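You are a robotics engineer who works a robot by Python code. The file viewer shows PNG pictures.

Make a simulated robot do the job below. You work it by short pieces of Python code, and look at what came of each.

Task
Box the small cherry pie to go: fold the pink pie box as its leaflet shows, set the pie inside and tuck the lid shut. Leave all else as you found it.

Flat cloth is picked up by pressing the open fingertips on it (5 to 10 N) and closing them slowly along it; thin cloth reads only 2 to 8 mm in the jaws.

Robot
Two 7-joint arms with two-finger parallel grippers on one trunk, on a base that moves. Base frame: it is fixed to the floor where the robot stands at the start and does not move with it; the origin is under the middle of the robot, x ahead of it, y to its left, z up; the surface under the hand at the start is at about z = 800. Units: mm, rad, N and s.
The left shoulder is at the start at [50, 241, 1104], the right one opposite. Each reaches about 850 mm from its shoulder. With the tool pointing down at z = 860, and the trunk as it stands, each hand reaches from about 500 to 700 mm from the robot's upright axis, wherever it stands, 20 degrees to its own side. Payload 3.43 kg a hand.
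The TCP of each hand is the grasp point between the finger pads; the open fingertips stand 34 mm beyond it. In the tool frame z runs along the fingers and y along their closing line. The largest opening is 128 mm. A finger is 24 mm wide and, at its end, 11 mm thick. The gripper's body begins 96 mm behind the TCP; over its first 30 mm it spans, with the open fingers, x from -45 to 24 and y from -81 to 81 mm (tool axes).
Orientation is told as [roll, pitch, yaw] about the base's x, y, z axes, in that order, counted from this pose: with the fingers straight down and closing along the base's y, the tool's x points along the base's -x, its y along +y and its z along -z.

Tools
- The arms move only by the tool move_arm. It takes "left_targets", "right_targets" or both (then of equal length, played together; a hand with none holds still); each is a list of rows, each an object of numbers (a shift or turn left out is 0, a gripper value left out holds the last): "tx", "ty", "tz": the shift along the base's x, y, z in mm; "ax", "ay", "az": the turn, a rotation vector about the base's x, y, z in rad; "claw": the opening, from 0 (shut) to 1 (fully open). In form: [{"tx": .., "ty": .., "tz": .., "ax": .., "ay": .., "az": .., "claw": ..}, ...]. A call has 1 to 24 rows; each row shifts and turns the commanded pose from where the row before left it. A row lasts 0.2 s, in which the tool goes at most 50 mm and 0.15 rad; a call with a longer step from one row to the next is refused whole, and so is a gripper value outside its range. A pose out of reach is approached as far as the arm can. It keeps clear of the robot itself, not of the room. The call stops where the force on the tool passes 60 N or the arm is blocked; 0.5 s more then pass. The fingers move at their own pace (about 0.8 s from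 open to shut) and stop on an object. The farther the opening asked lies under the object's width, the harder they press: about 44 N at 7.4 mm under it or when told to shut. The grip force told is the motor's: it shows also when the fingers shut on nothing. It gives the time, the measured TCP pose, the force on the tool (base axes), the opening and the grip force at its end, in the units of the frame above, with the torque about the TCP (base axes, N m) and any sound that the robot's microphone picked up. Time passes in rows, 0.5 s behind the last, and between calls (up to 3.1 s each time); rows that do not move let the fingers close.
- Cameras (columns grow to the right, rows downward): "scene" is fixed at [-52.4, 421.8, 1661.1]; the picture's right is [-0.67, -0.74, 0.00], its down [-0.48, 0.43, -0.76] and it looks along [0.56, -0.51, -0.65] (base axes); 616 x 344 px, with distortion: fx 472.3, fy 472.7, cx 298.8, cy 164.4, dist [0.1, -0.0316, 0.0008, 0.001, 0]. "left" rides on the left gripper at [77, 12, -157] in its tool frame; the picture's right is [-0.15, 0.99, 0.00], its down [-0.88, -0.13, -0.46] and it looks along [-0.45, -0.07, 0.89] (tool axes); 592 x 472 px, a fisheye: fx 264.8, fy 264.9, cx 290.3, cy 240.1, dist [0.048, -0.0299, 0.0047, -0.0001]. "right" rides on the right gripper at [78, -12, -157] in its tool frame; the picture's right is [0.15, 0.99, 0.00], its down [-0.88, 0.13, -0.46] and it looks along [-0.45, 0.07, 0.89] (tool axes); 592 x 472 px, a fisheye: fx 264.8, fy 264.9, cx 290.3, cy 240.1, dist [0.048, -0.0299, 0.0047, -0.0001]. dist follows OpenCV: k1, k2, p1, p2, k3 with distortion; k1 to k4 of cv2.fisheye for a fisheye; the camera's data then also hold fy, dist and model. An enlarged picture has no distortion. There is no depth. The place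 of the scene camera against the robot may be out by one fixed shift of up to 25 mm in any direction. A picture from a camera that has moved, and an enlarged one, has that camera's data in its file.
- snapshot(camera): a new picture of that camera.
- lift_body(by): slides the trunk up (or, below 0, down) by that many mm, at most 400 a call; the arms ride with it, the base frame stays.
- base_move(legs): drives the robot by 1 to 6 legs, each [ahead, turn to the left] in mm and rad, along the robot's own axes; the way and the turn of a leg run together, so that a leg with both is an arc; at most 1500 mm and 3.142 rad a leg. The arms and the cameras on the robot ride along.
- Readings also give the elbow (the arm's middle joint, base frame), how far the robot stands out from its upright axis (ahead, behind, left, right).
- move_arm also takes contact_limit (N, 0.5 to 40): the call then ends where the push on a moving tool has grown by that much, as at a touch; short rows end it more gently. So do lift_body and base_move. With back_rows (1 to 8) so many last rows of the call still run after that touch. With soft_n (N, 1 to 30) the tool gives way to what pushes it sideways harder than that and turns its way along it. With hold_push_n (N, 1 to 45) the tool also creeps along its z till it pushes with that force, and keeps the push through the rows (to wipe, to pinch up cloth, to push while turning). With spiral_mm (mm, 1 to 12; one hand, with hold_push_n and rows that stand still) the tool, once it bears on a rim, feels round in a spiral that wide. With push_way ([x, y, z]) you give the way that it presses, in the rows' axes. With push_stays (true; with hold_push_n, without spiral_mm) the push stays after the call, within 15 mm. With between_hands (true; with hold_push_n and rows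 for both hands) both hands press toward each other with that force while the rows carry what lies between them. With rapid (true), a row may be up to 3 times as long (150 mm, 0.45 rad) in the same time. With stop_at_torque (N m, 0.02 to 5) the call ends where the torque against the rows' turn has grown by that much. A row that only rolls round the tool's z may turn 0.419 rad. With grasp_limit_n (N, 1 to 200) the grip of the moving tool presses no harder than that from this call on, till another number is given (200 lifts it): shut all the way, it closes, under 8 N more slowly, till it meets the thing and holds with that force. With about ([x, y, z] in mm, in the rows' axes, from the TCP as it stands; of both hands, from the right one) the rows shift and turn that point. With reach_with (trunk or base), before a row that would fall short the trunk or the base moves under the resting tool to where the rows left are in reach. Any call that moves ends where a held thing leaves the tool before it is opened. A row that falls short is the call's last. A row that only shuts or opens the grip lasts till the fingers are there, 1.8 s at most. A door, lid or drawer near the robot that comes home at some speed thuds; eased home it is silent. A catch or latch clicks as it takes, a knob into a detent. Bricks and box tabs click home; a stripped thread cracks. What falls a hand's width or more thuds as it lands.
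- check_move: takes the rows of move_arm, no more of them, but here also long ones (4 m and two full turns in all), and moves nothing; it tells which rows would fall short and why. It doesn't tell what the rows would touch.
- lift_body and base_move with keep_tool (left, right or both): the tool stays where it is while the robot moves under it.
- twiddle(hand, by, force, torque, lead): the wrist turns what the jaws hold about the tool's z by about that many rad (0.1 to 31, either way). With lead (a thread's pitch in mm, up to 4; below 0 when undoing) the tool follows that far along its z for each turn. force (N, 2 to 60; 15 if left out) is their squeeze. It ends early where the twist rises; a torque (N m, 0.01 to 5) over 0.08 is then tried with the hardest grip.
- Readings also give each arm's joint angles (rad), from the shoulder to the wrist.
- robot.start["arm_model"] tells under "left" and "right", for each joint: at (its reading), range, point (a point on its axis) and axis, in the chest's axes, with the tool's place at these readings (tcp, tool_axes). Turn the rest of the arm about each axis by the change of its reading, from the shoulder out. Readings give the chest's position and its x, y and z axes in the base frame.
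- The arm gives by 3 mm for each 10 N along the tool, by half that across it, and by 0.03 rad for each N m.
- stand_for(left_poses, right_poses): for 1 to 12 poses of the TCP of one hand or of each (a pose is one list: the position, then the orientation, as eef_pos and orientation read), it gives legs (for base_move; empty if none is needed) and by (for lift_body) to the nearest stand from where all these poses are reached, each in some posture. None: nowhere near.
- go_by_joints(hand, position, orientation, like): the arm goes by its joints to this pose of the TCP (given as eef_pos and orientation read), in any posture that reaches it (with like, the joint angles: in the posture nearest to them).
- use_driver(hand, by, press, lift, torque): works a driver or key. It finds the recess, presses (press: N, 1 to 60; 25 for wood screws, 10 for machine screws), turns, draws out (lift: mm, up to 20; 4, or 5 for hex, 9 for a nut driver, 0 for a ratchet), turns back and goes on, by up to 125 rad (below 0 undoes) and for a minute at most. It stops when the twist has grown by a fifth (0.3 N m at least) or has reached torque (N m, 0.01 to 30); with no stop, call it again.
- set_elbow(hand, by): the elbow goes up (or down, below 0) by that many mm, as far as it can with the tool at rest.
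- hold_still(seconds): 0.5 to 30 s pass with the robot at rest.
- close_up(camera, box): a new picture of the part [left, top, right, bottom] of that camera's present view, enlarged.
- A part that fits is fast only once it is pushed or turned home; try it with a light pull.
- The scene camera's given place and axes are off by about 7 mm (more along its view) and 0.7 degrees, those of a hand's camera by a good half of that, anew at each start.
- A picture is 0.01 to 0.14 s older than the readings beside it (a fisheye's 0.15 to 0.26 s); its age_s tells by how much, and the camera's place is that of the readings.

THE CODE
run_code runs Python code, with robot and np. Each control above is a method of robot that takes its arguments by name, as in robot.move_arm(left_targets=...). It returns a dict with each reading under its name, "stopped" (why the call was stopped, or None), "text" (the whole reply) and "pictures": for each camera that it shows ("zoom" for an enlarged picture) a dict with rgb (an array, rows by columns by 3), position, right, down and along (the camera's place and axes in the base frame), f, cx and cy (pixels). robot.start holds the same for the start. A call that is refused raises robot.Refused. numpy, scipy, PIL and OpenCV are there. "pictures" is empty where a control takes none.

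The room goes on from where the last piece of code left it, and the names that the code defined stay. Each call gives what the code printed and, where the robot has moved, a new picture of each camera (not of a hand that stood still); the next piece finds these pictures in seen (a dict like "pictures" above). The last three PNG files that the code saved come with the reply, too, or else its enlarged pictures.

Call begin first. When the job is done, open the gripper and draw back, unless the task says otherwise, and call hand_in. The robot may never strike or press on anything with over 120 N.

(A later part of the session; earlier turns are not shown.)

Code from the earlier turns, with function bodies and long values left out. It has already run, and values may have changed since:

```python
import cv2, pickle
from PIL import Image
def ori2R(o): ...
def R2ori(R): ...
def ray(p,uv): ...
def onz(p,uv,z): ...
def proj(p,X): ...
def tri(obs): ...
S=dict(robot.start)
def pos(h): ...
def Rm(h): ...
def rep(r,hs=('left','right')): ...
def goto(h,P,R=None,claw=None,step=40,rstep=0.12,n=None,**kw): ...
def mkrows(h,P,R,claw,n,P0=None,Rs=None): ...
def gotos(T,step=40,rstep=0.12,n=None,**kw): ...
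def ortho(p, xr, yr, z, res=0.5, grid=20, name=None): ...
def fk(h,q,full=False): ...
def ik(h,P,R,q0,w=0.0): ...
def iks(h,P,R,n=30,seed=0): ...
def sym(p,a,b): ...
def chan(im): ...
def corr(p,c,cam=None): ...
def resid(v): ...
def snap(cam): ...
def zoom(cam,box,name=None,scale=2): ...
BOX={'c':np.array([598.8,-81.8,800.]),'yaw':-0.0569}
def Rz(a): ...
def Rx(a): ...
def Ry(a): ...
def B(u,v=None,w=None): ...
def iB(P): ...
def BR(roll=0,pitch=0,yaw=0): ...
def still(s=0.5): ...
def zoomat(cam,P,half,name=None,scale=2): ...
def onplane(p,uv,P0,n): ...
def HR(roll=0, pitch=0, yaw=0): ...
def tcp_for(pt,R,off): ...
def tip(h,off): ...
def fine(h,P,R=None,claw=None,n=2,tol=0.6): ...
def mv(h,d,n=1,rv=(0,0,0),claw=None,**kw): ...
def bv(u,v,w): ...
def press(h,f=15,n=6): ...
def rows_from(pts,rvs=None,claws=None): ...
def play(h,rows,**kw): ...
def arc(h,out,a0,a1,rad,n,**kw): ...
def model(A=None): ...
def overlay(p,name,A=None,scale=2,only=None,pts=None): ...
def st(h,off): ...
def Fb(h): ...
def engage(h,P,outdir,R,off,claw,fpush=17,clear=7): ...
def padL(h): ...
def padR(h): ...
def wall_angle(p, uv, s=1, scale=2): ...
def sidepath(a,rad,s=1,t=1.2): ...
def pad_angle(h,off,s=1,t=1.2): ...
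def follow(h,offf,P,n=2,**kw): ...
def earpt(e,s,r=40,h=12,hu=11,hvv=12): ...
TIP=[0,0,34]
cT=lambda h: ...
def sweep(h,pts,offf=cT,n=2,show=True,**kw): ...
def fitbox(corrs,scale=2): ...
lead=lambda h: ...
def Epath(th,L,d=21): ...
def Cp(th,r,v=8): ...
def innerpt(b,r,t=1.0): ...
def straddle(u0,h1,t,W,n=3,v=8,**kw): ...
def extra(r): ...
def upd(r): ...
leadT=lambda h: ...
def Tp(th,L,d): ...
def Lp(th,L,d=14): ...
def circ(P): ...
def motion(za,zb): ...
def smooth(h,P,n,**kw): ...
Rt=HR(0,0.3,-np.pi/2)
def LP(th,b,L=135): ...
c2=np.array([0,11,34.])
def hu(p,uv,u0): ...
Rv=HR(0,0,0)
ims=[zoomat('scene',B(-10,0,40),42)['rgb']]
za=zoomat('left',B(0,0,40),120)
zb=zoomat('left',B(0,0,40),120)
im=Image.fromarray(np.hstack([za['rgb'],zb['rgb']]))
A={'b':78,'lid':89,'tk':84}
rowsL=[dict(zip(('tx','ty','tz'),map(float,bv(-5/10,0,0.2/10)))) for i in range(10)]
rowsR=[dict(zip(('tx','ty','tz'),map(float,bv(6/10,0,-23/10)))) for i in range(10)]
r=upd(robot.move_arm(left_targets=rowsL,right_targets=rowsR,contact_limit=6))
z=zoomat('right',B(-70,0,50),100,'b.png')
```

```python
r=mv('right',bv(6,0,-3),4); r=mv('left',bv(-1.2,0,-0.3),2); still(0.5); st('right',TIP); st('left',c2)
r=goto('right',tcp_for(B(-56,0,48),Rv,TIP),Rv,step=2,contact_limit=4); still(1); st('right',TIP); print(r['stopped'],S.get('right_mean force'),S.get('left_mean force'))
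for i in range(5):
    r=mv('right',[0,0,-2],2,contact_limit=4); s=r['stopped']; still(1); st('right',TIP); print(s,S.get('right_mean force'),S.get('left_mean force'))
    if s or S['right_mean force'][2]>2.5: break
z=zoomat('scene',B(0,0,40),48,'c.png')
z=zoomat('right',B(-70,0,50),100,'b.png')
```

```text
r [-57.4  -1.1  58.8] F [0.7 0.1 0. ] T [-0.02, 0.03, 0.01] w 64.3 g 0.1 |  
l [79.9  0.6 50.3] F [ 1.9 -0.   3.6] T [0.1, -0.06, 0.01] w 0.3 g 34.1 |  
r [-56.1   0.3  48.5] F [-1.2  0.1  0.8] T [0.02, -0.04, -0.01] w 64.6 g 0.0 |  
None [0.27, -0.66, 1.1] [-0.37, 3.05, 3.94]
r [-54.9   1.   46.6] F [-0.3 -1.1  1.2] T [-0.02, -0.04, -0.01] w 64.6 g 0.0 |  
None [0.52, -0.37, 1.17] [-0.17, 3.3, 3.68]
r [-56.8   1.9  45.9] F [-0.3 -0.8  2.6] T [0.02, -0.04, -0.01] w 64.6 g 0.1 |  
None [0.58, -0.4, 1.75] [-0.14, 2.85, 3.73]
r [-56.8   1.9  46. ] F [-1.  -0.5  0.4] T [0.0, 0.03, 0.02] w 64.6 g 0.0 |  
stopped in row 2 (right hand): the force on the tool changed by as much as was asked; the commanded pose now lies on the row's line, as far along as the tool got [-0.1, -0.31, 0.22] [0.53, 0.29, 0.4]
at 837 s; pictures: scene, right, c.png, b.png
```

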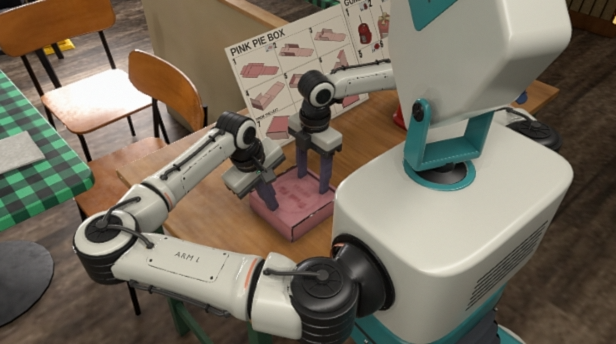

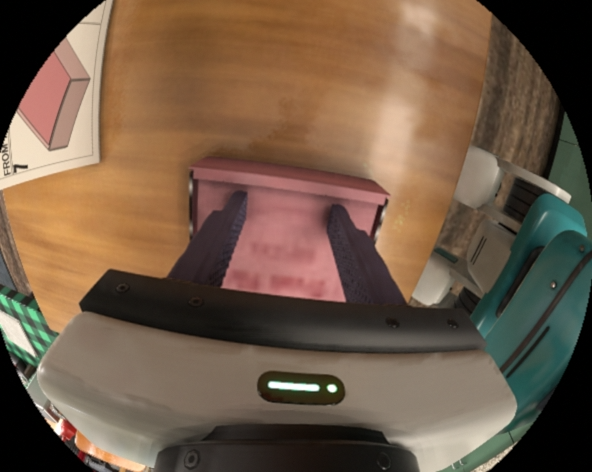

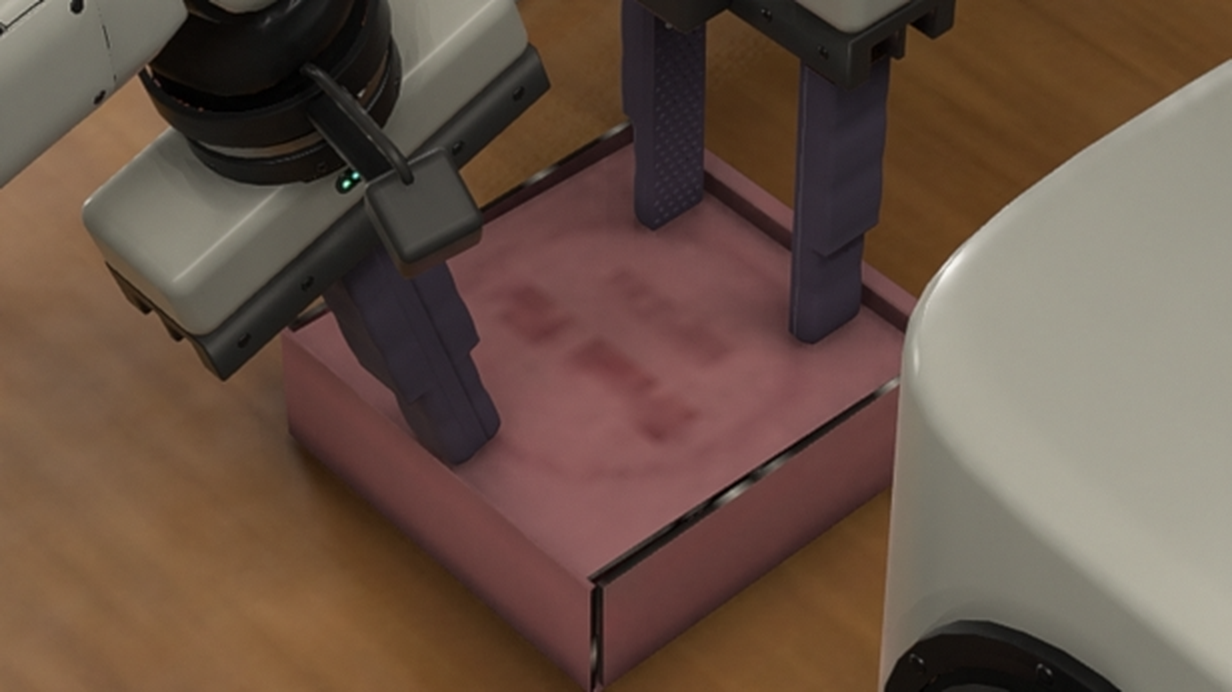

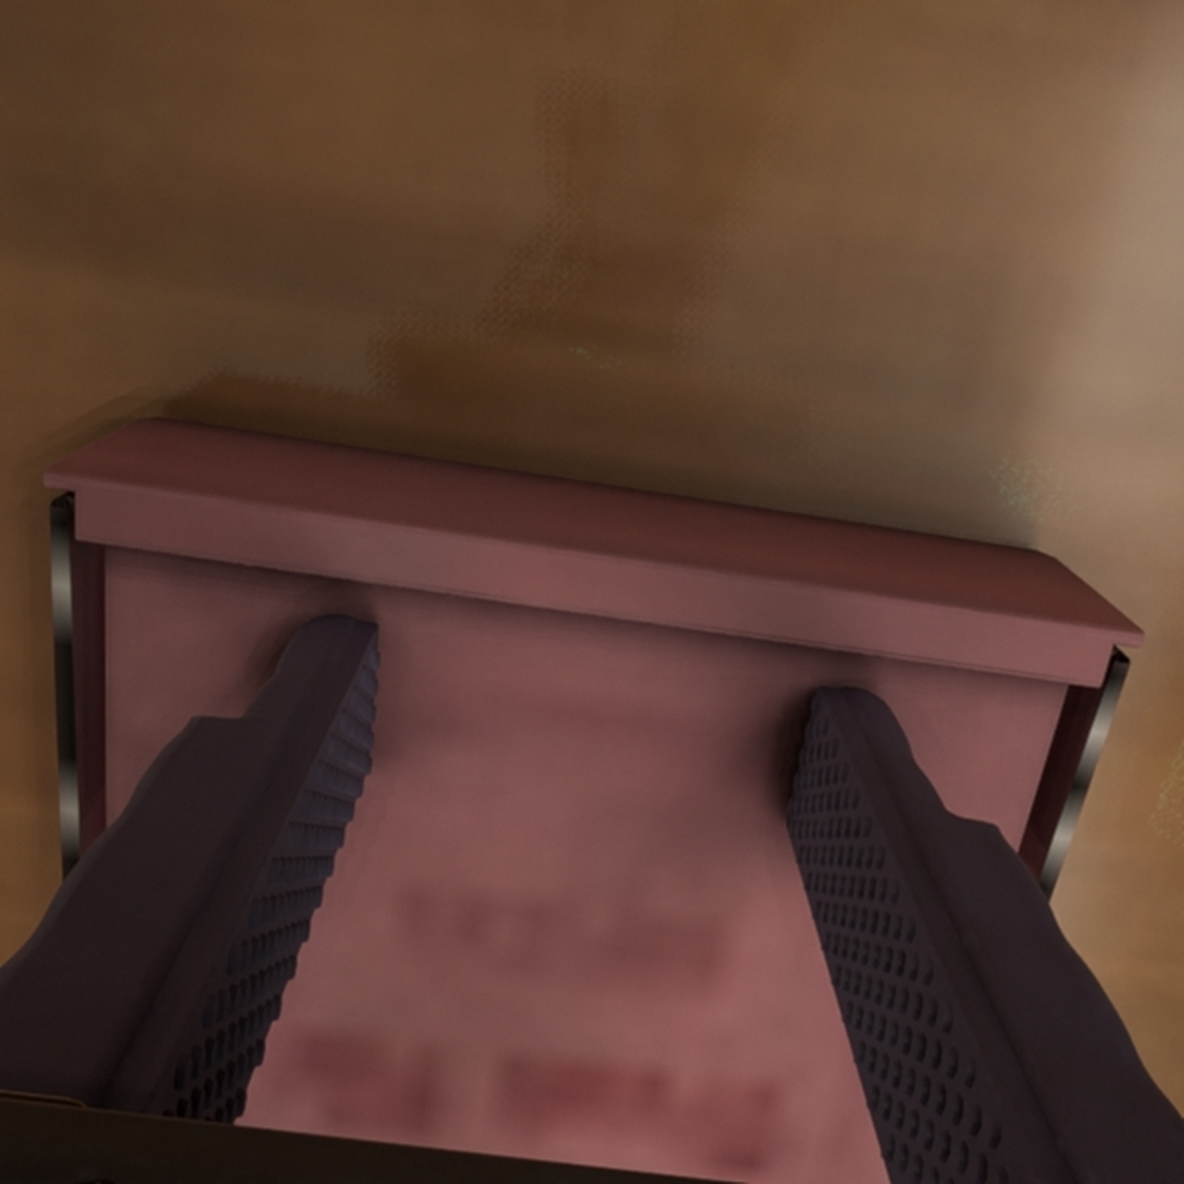

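```python
ims=[zoomat('scene',B(-10,0,40),42)['rgb']]
r=mv('left',[0,0,14],7); still(1); st('left',c2)
r=mv('right',[0,0,12],10); still(1); st('right',TIP); print(S.get('right_mean force'))
ims.append(zoomat('scene',B(-10,0,40),42)['rgb']); za=zoomat('left',B(0,0,40),125)
still(15)
ims.append(zoomat('scene',B(-10,0,40),42)['rgb']); zb=zoomat('left',B(0,0,40),125)
im=Image.fromarray(np.vstack(ims)); im.resize((int(im.width*1.4),int(im.height*1.4)),Image.LANCZOS).save('c.png')
im=Image.fromarray(np.hstack([za['rgb'],zb['rgb']])); im.resize((int(im.width*1.5),int(im.height*1.5)),Image.LANCZOS).save('a.png')
```

```text
l [79.5 -0.7 63.3] F [-0.3  0.6 -0.1] T [-0.04, 0.03, 0.01] w 0.3 g 34.3 |  
r [-55.6   0.6  56.6] F [-0.2  0.   0.4] T [-0.01, 0.0, 0.03] w 64.6 g 0.0 |  
[0.0, 0.08, 0.14]
at 858 s; pictures: scene, right, left, c.png, a.png
```

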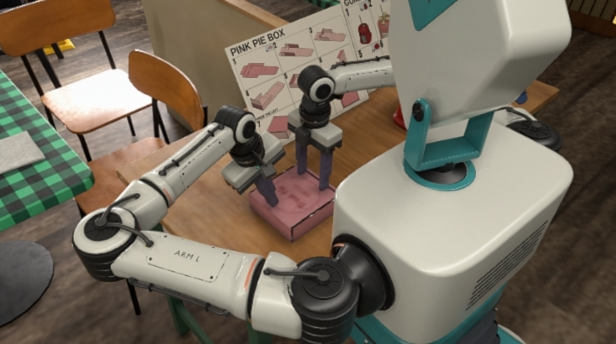

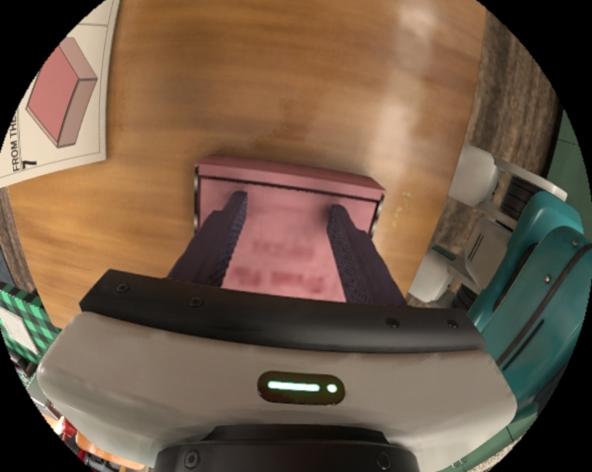

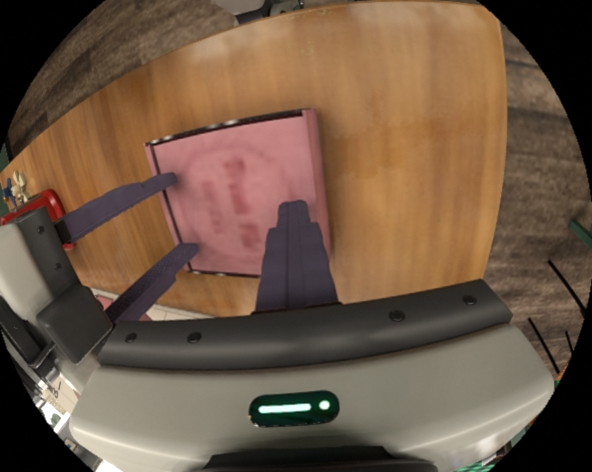

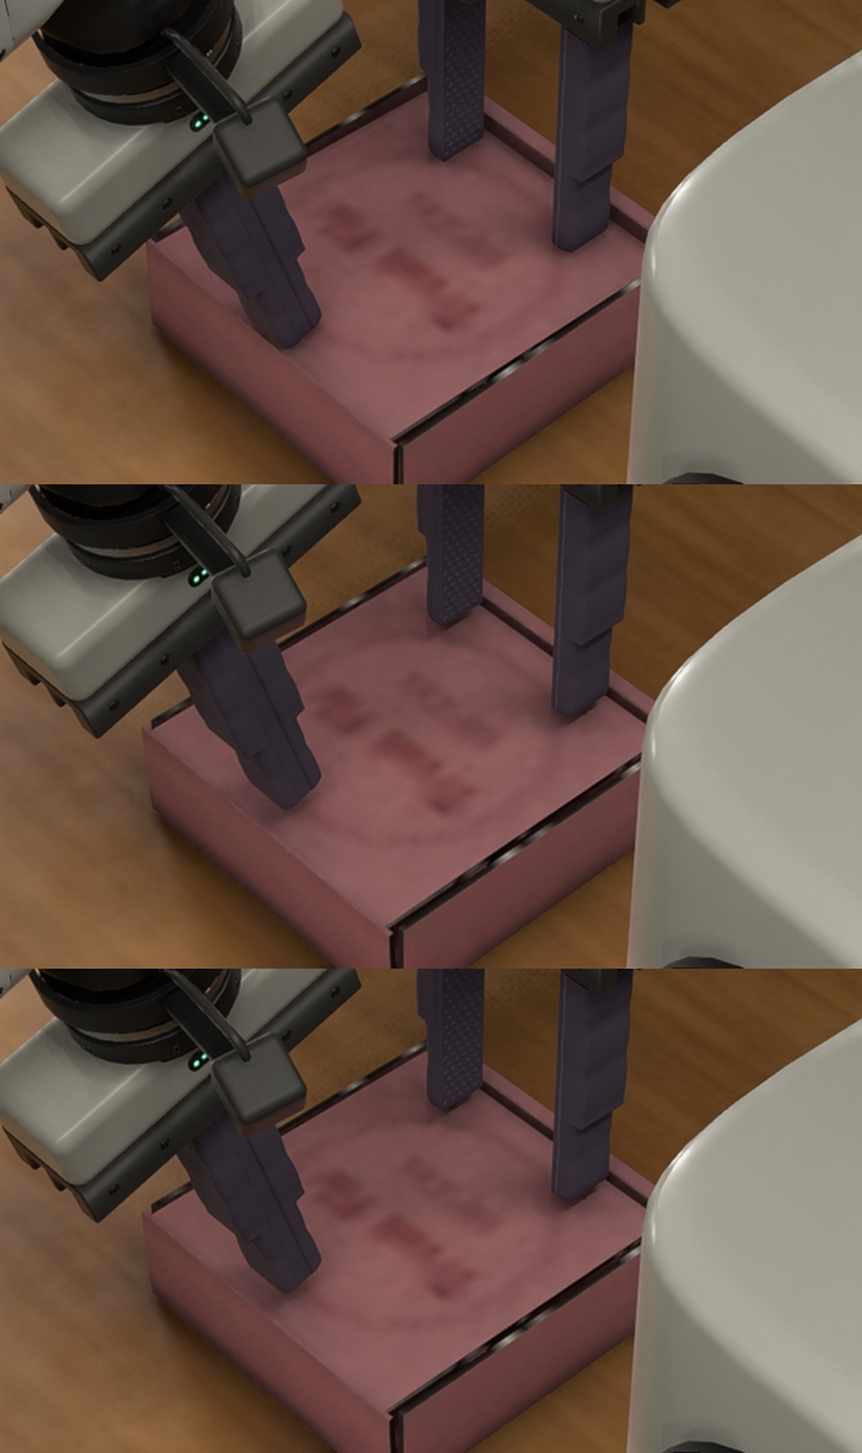

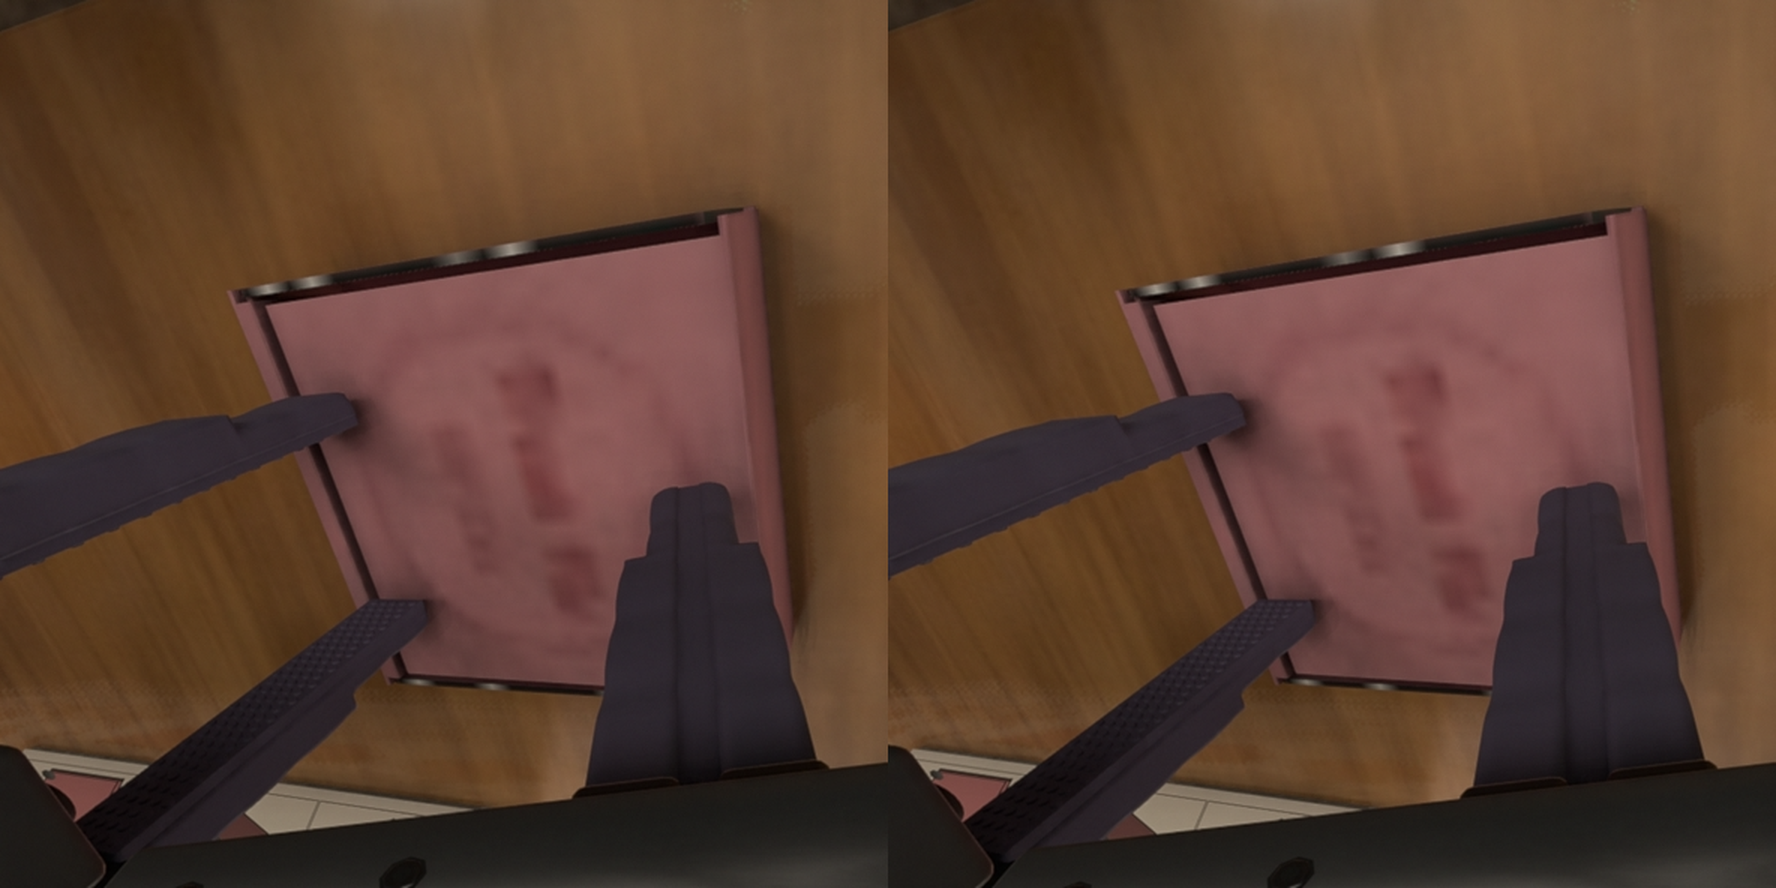

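```python
def shot(): return zoom('scene',[258,170,330,230])
def lidshift(za,zb,P,half=45):
    a=cv2.cvtColor(za['rgb'],cv2.COLOR_RGB2GRAY).astype(np.float32); b=cv2.cvtColor(zb['rgb'],cv2.COLOR_RGB2GRAY).astype(np.float32)
    uv=proj(za,P)[0]; m=np.zeros(a.shape,np.uint8); cv2.circle(m,(int(uv[0]),int(uv[1])),half,255,-1)
    wm=np.eye(2,3,dtype=np.float32)
    try: cc,wm=cv2.findTransformECC(a,b,wm,cv2.MOTION_TRANSLATION,(3,200,1e-6),m,3)
    except Exception as e: return None
    return round(cc,3),wm[:,2].round(2)
s0=shot()
r=mv('right',[0,0,16],8); still(1); st('right',TIP); print(S.get('right_mean force'))
s1=shot(); still(30); s2=shot(); still(30); s3=shot()
print('px per mm up',proj(s0,B(0,0,52))[0]-proj(s0,B(0,0,51))[0])
for s in (s1,s2,s3): print(lidshift(s0,s,B(-50,72,50),28),lidshift(s0,s,B(80,74,45),28))
Image.fromarray(np.vstack([np.hstack([s0['rgb'],s1['rgb']]),np.hstack([s2['rgb'],s3['rgb']])])).save('c.png')
z=zoomat('right',B(-60,0,50),100,'b.png')
```

```text
r [-55.8   1.6  72.9] F [-0.5  0.2  0.3] T [-0.02, 0.03, 0.02] w 64.6 g 0.0 |  
[0.02, -0.13, -0.25]
px per mm up [-0.006 -1.731]
(0.998, array([ 0.11, -0.07], dtype=float32)) (1.0, array([ 0.02, -0.03], dtype=float32))
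(0.998, array([ 0.09, -0.11], dtype=float32)) (1.0, array([ 0.02, -0.02], dtype=float32))
(0.999, array([ 0.11, -0.09], dtype=float32)) (1.0, array([ 0.02, -0.  ], dtype=float32))
at 921 s; pictures: scene, right, c.png, b.png
```

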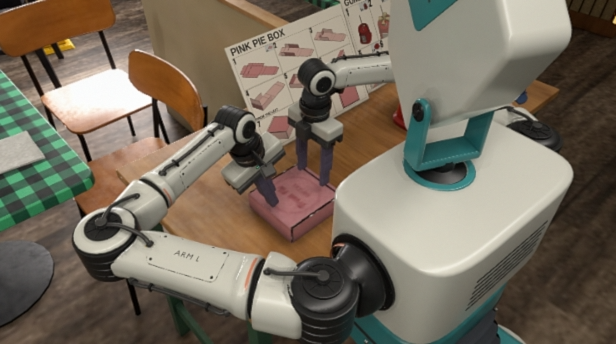

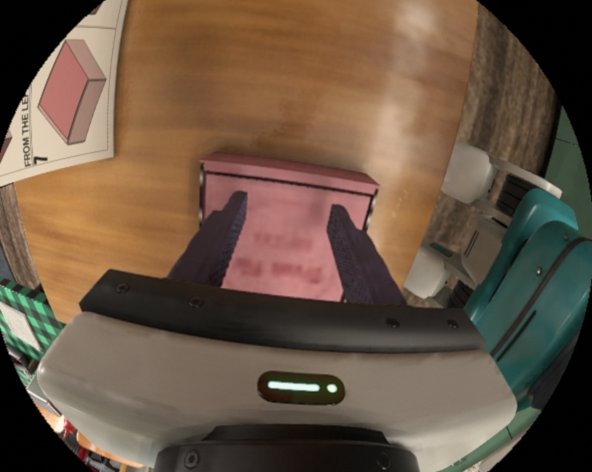

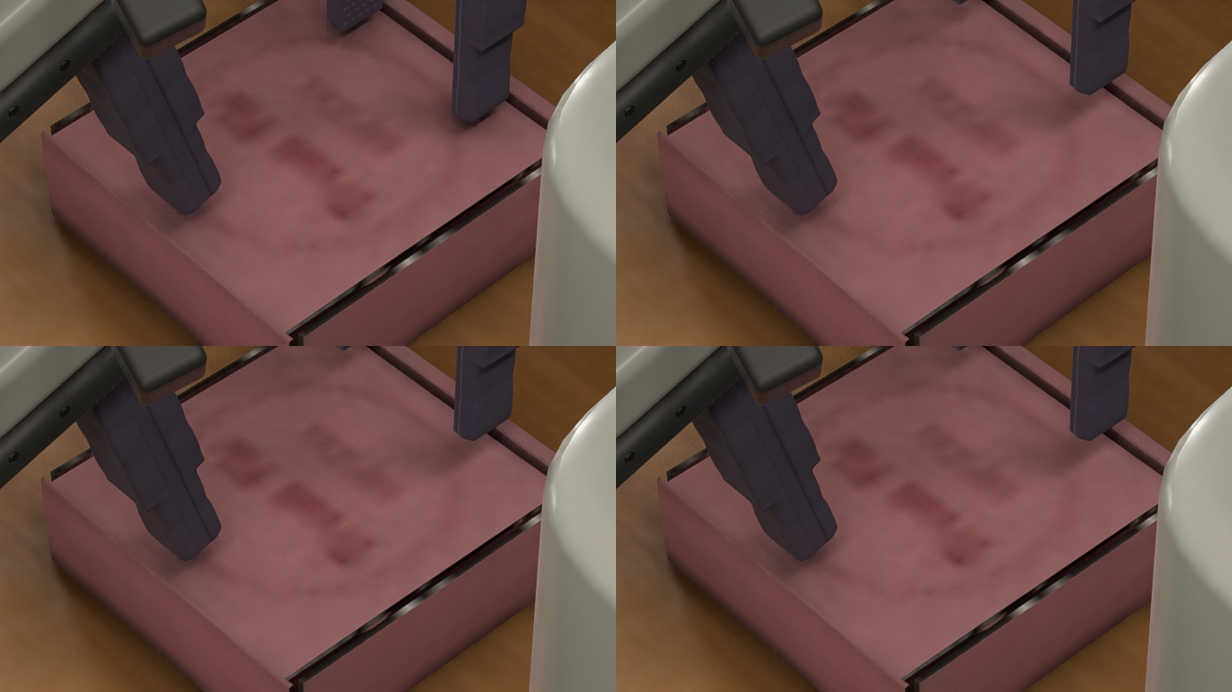

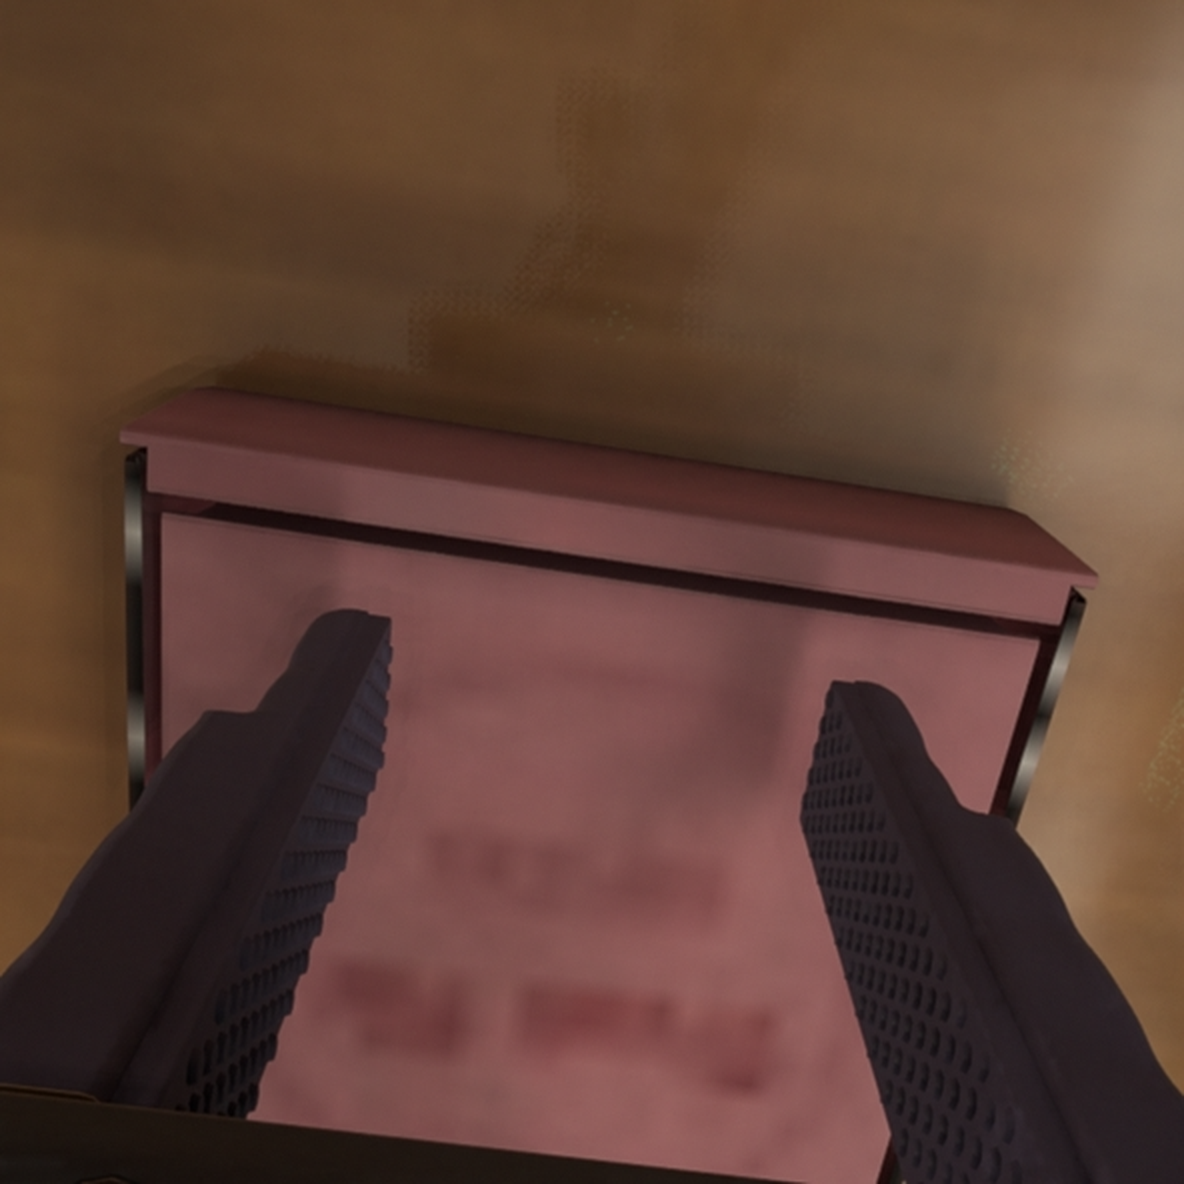

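```python
r=mv('right',[0,0,60],4); r=mv('left',[0,0,70],4)
r=gotos({'right':(B(-190,0,200),HR(0,-0.35,0),1),'left':(B(215,0,205),HR(0,0.3,-np.pi/2),None)},step=25,rstep=0.08); print(r['stopped'])
r=upd(robot.move_arm(left_targets=[{'claw':1.0}]*6,right_targets=[{'claw':1.0}]*6,grasp_limit_n=200)); still(10); rep(r)
s4=shot(); print(lidshift(s0,s4,B(-50,72,50),28),lidshift(s0,s4,B(80,74,45),28))
p=snap('scene')
im=Image.fromarray(np.vstack([robot.start['pictures']['scene']['rgb'],p['rgb']])); im.resize((int(im.width*1.8),int(im.height*1.8)),Image.LANCZOS).save('a.png')
zl=zoomat('left',B(0,0,30),70); zr=zoomat('right',B(0,0,30),70)
im=Image.fromarray(np.hstack([zl['rgb'],zr['rgb']])); im.resize((int(im.width*1.5),int(im.height*1.5)),Image.LANCZOS).save('b.png')
z=zoom('scene',[215,85,375,255],'c.png')
```

```text
None
t 929.3 stopped: None
  left [ 535.   109.7 1003.6] [-0.297  0.002  0.01 ] F [-0.1, 0.8, 1.0] T [0.03, 0.0, -0.04] w 127.7 g 0.1
  right [ 539.  -294.9  999.9] [-0.002 -0.345  1.58 ] F [0.2, 0.6, -0.2] T [0.0, -0.01, -0.02] w 127.9 g 0.1
   > left joints allow a turn about the tool's z of: [4.014, -1.92]
   > right joints allow a turn about the tool's z of: [3.84, -2.269]
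(0.972, array([ 0.15, -0.11], dtype=float32)) (0.998, array([ 0.01, -0.04], dtype=float32))
at 939 s; pictures: scene, right, left, a.png, b.png, c.png
```

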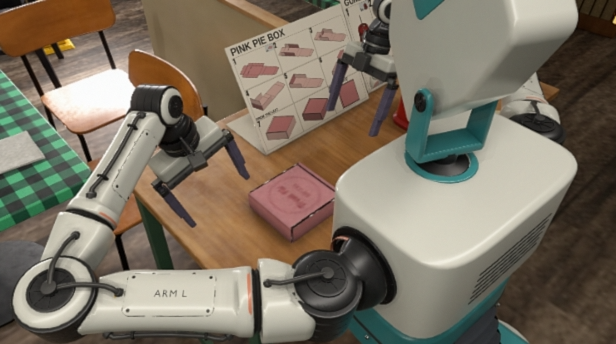

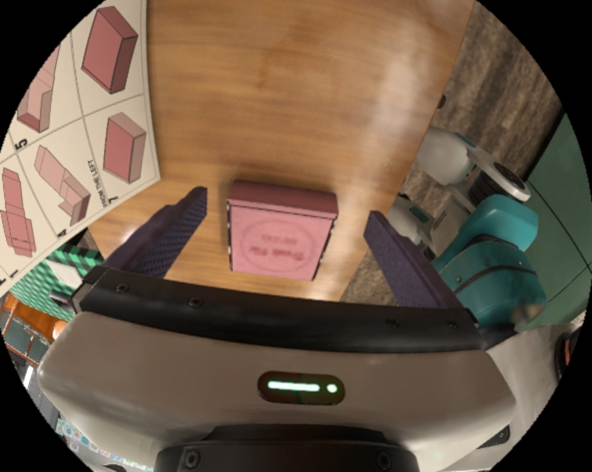

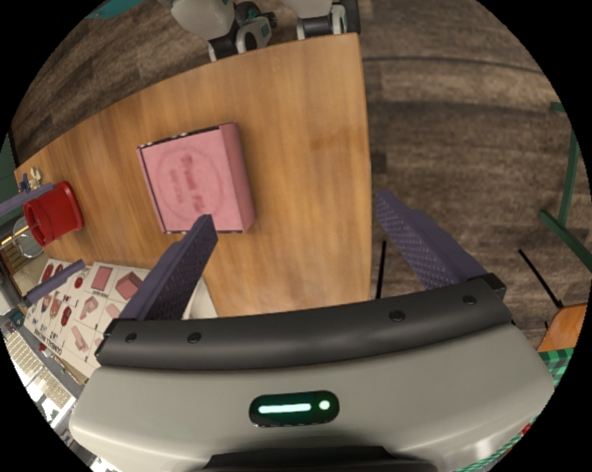

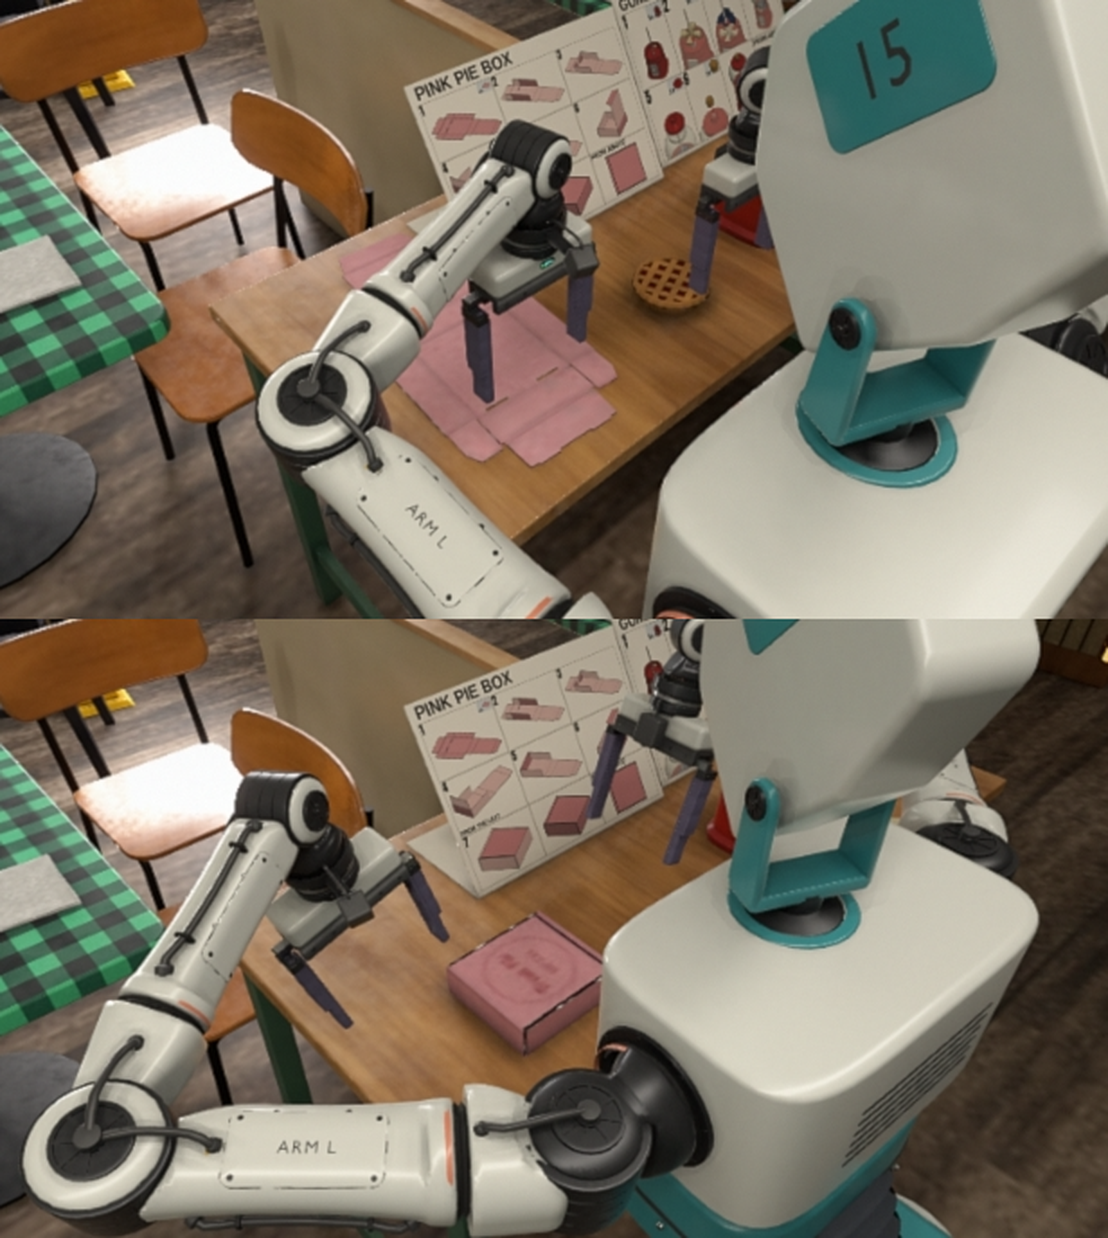

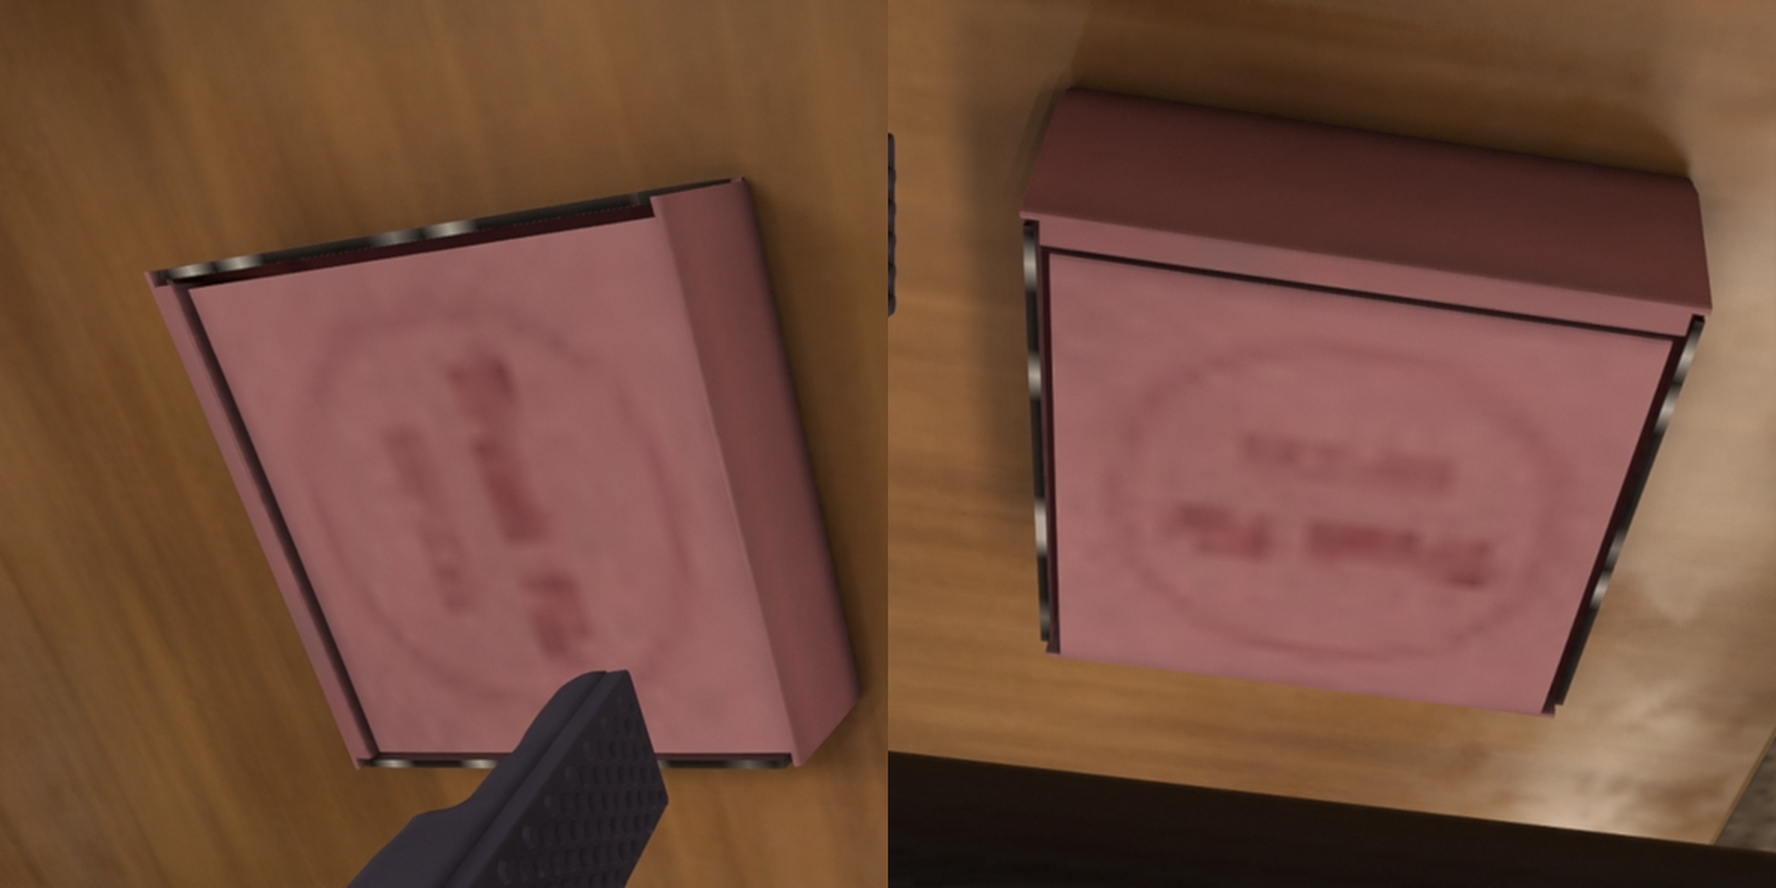

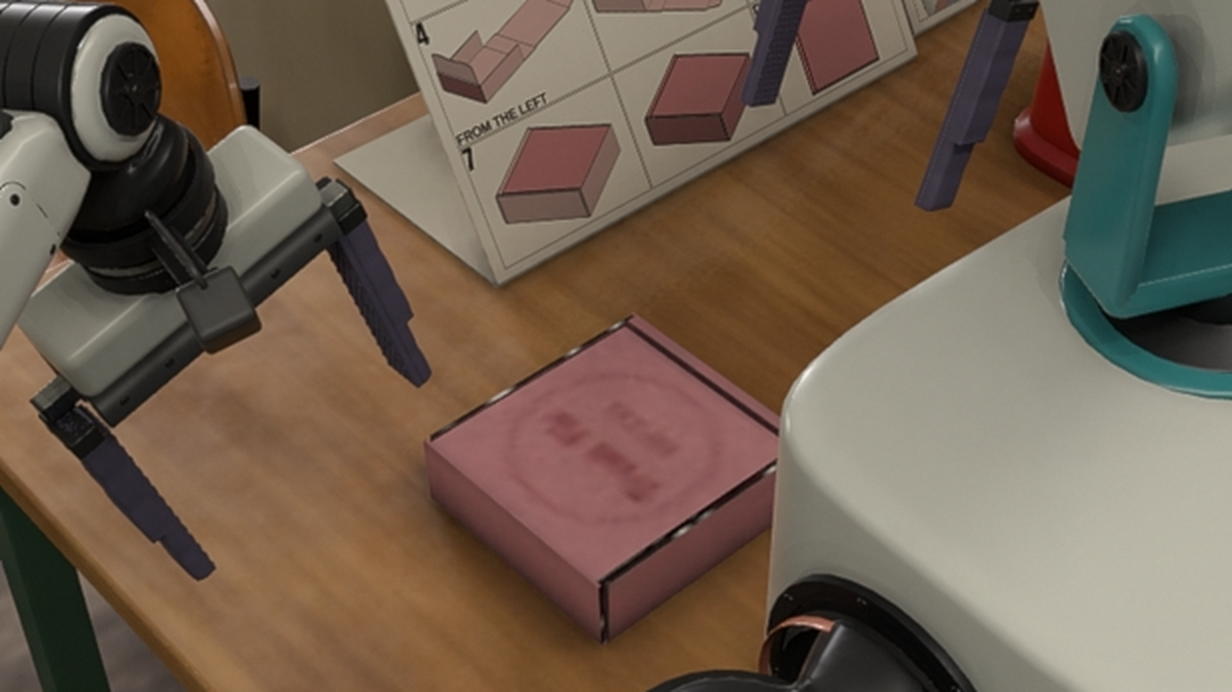

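Request:
hand_in()

```text
Handed in.
```

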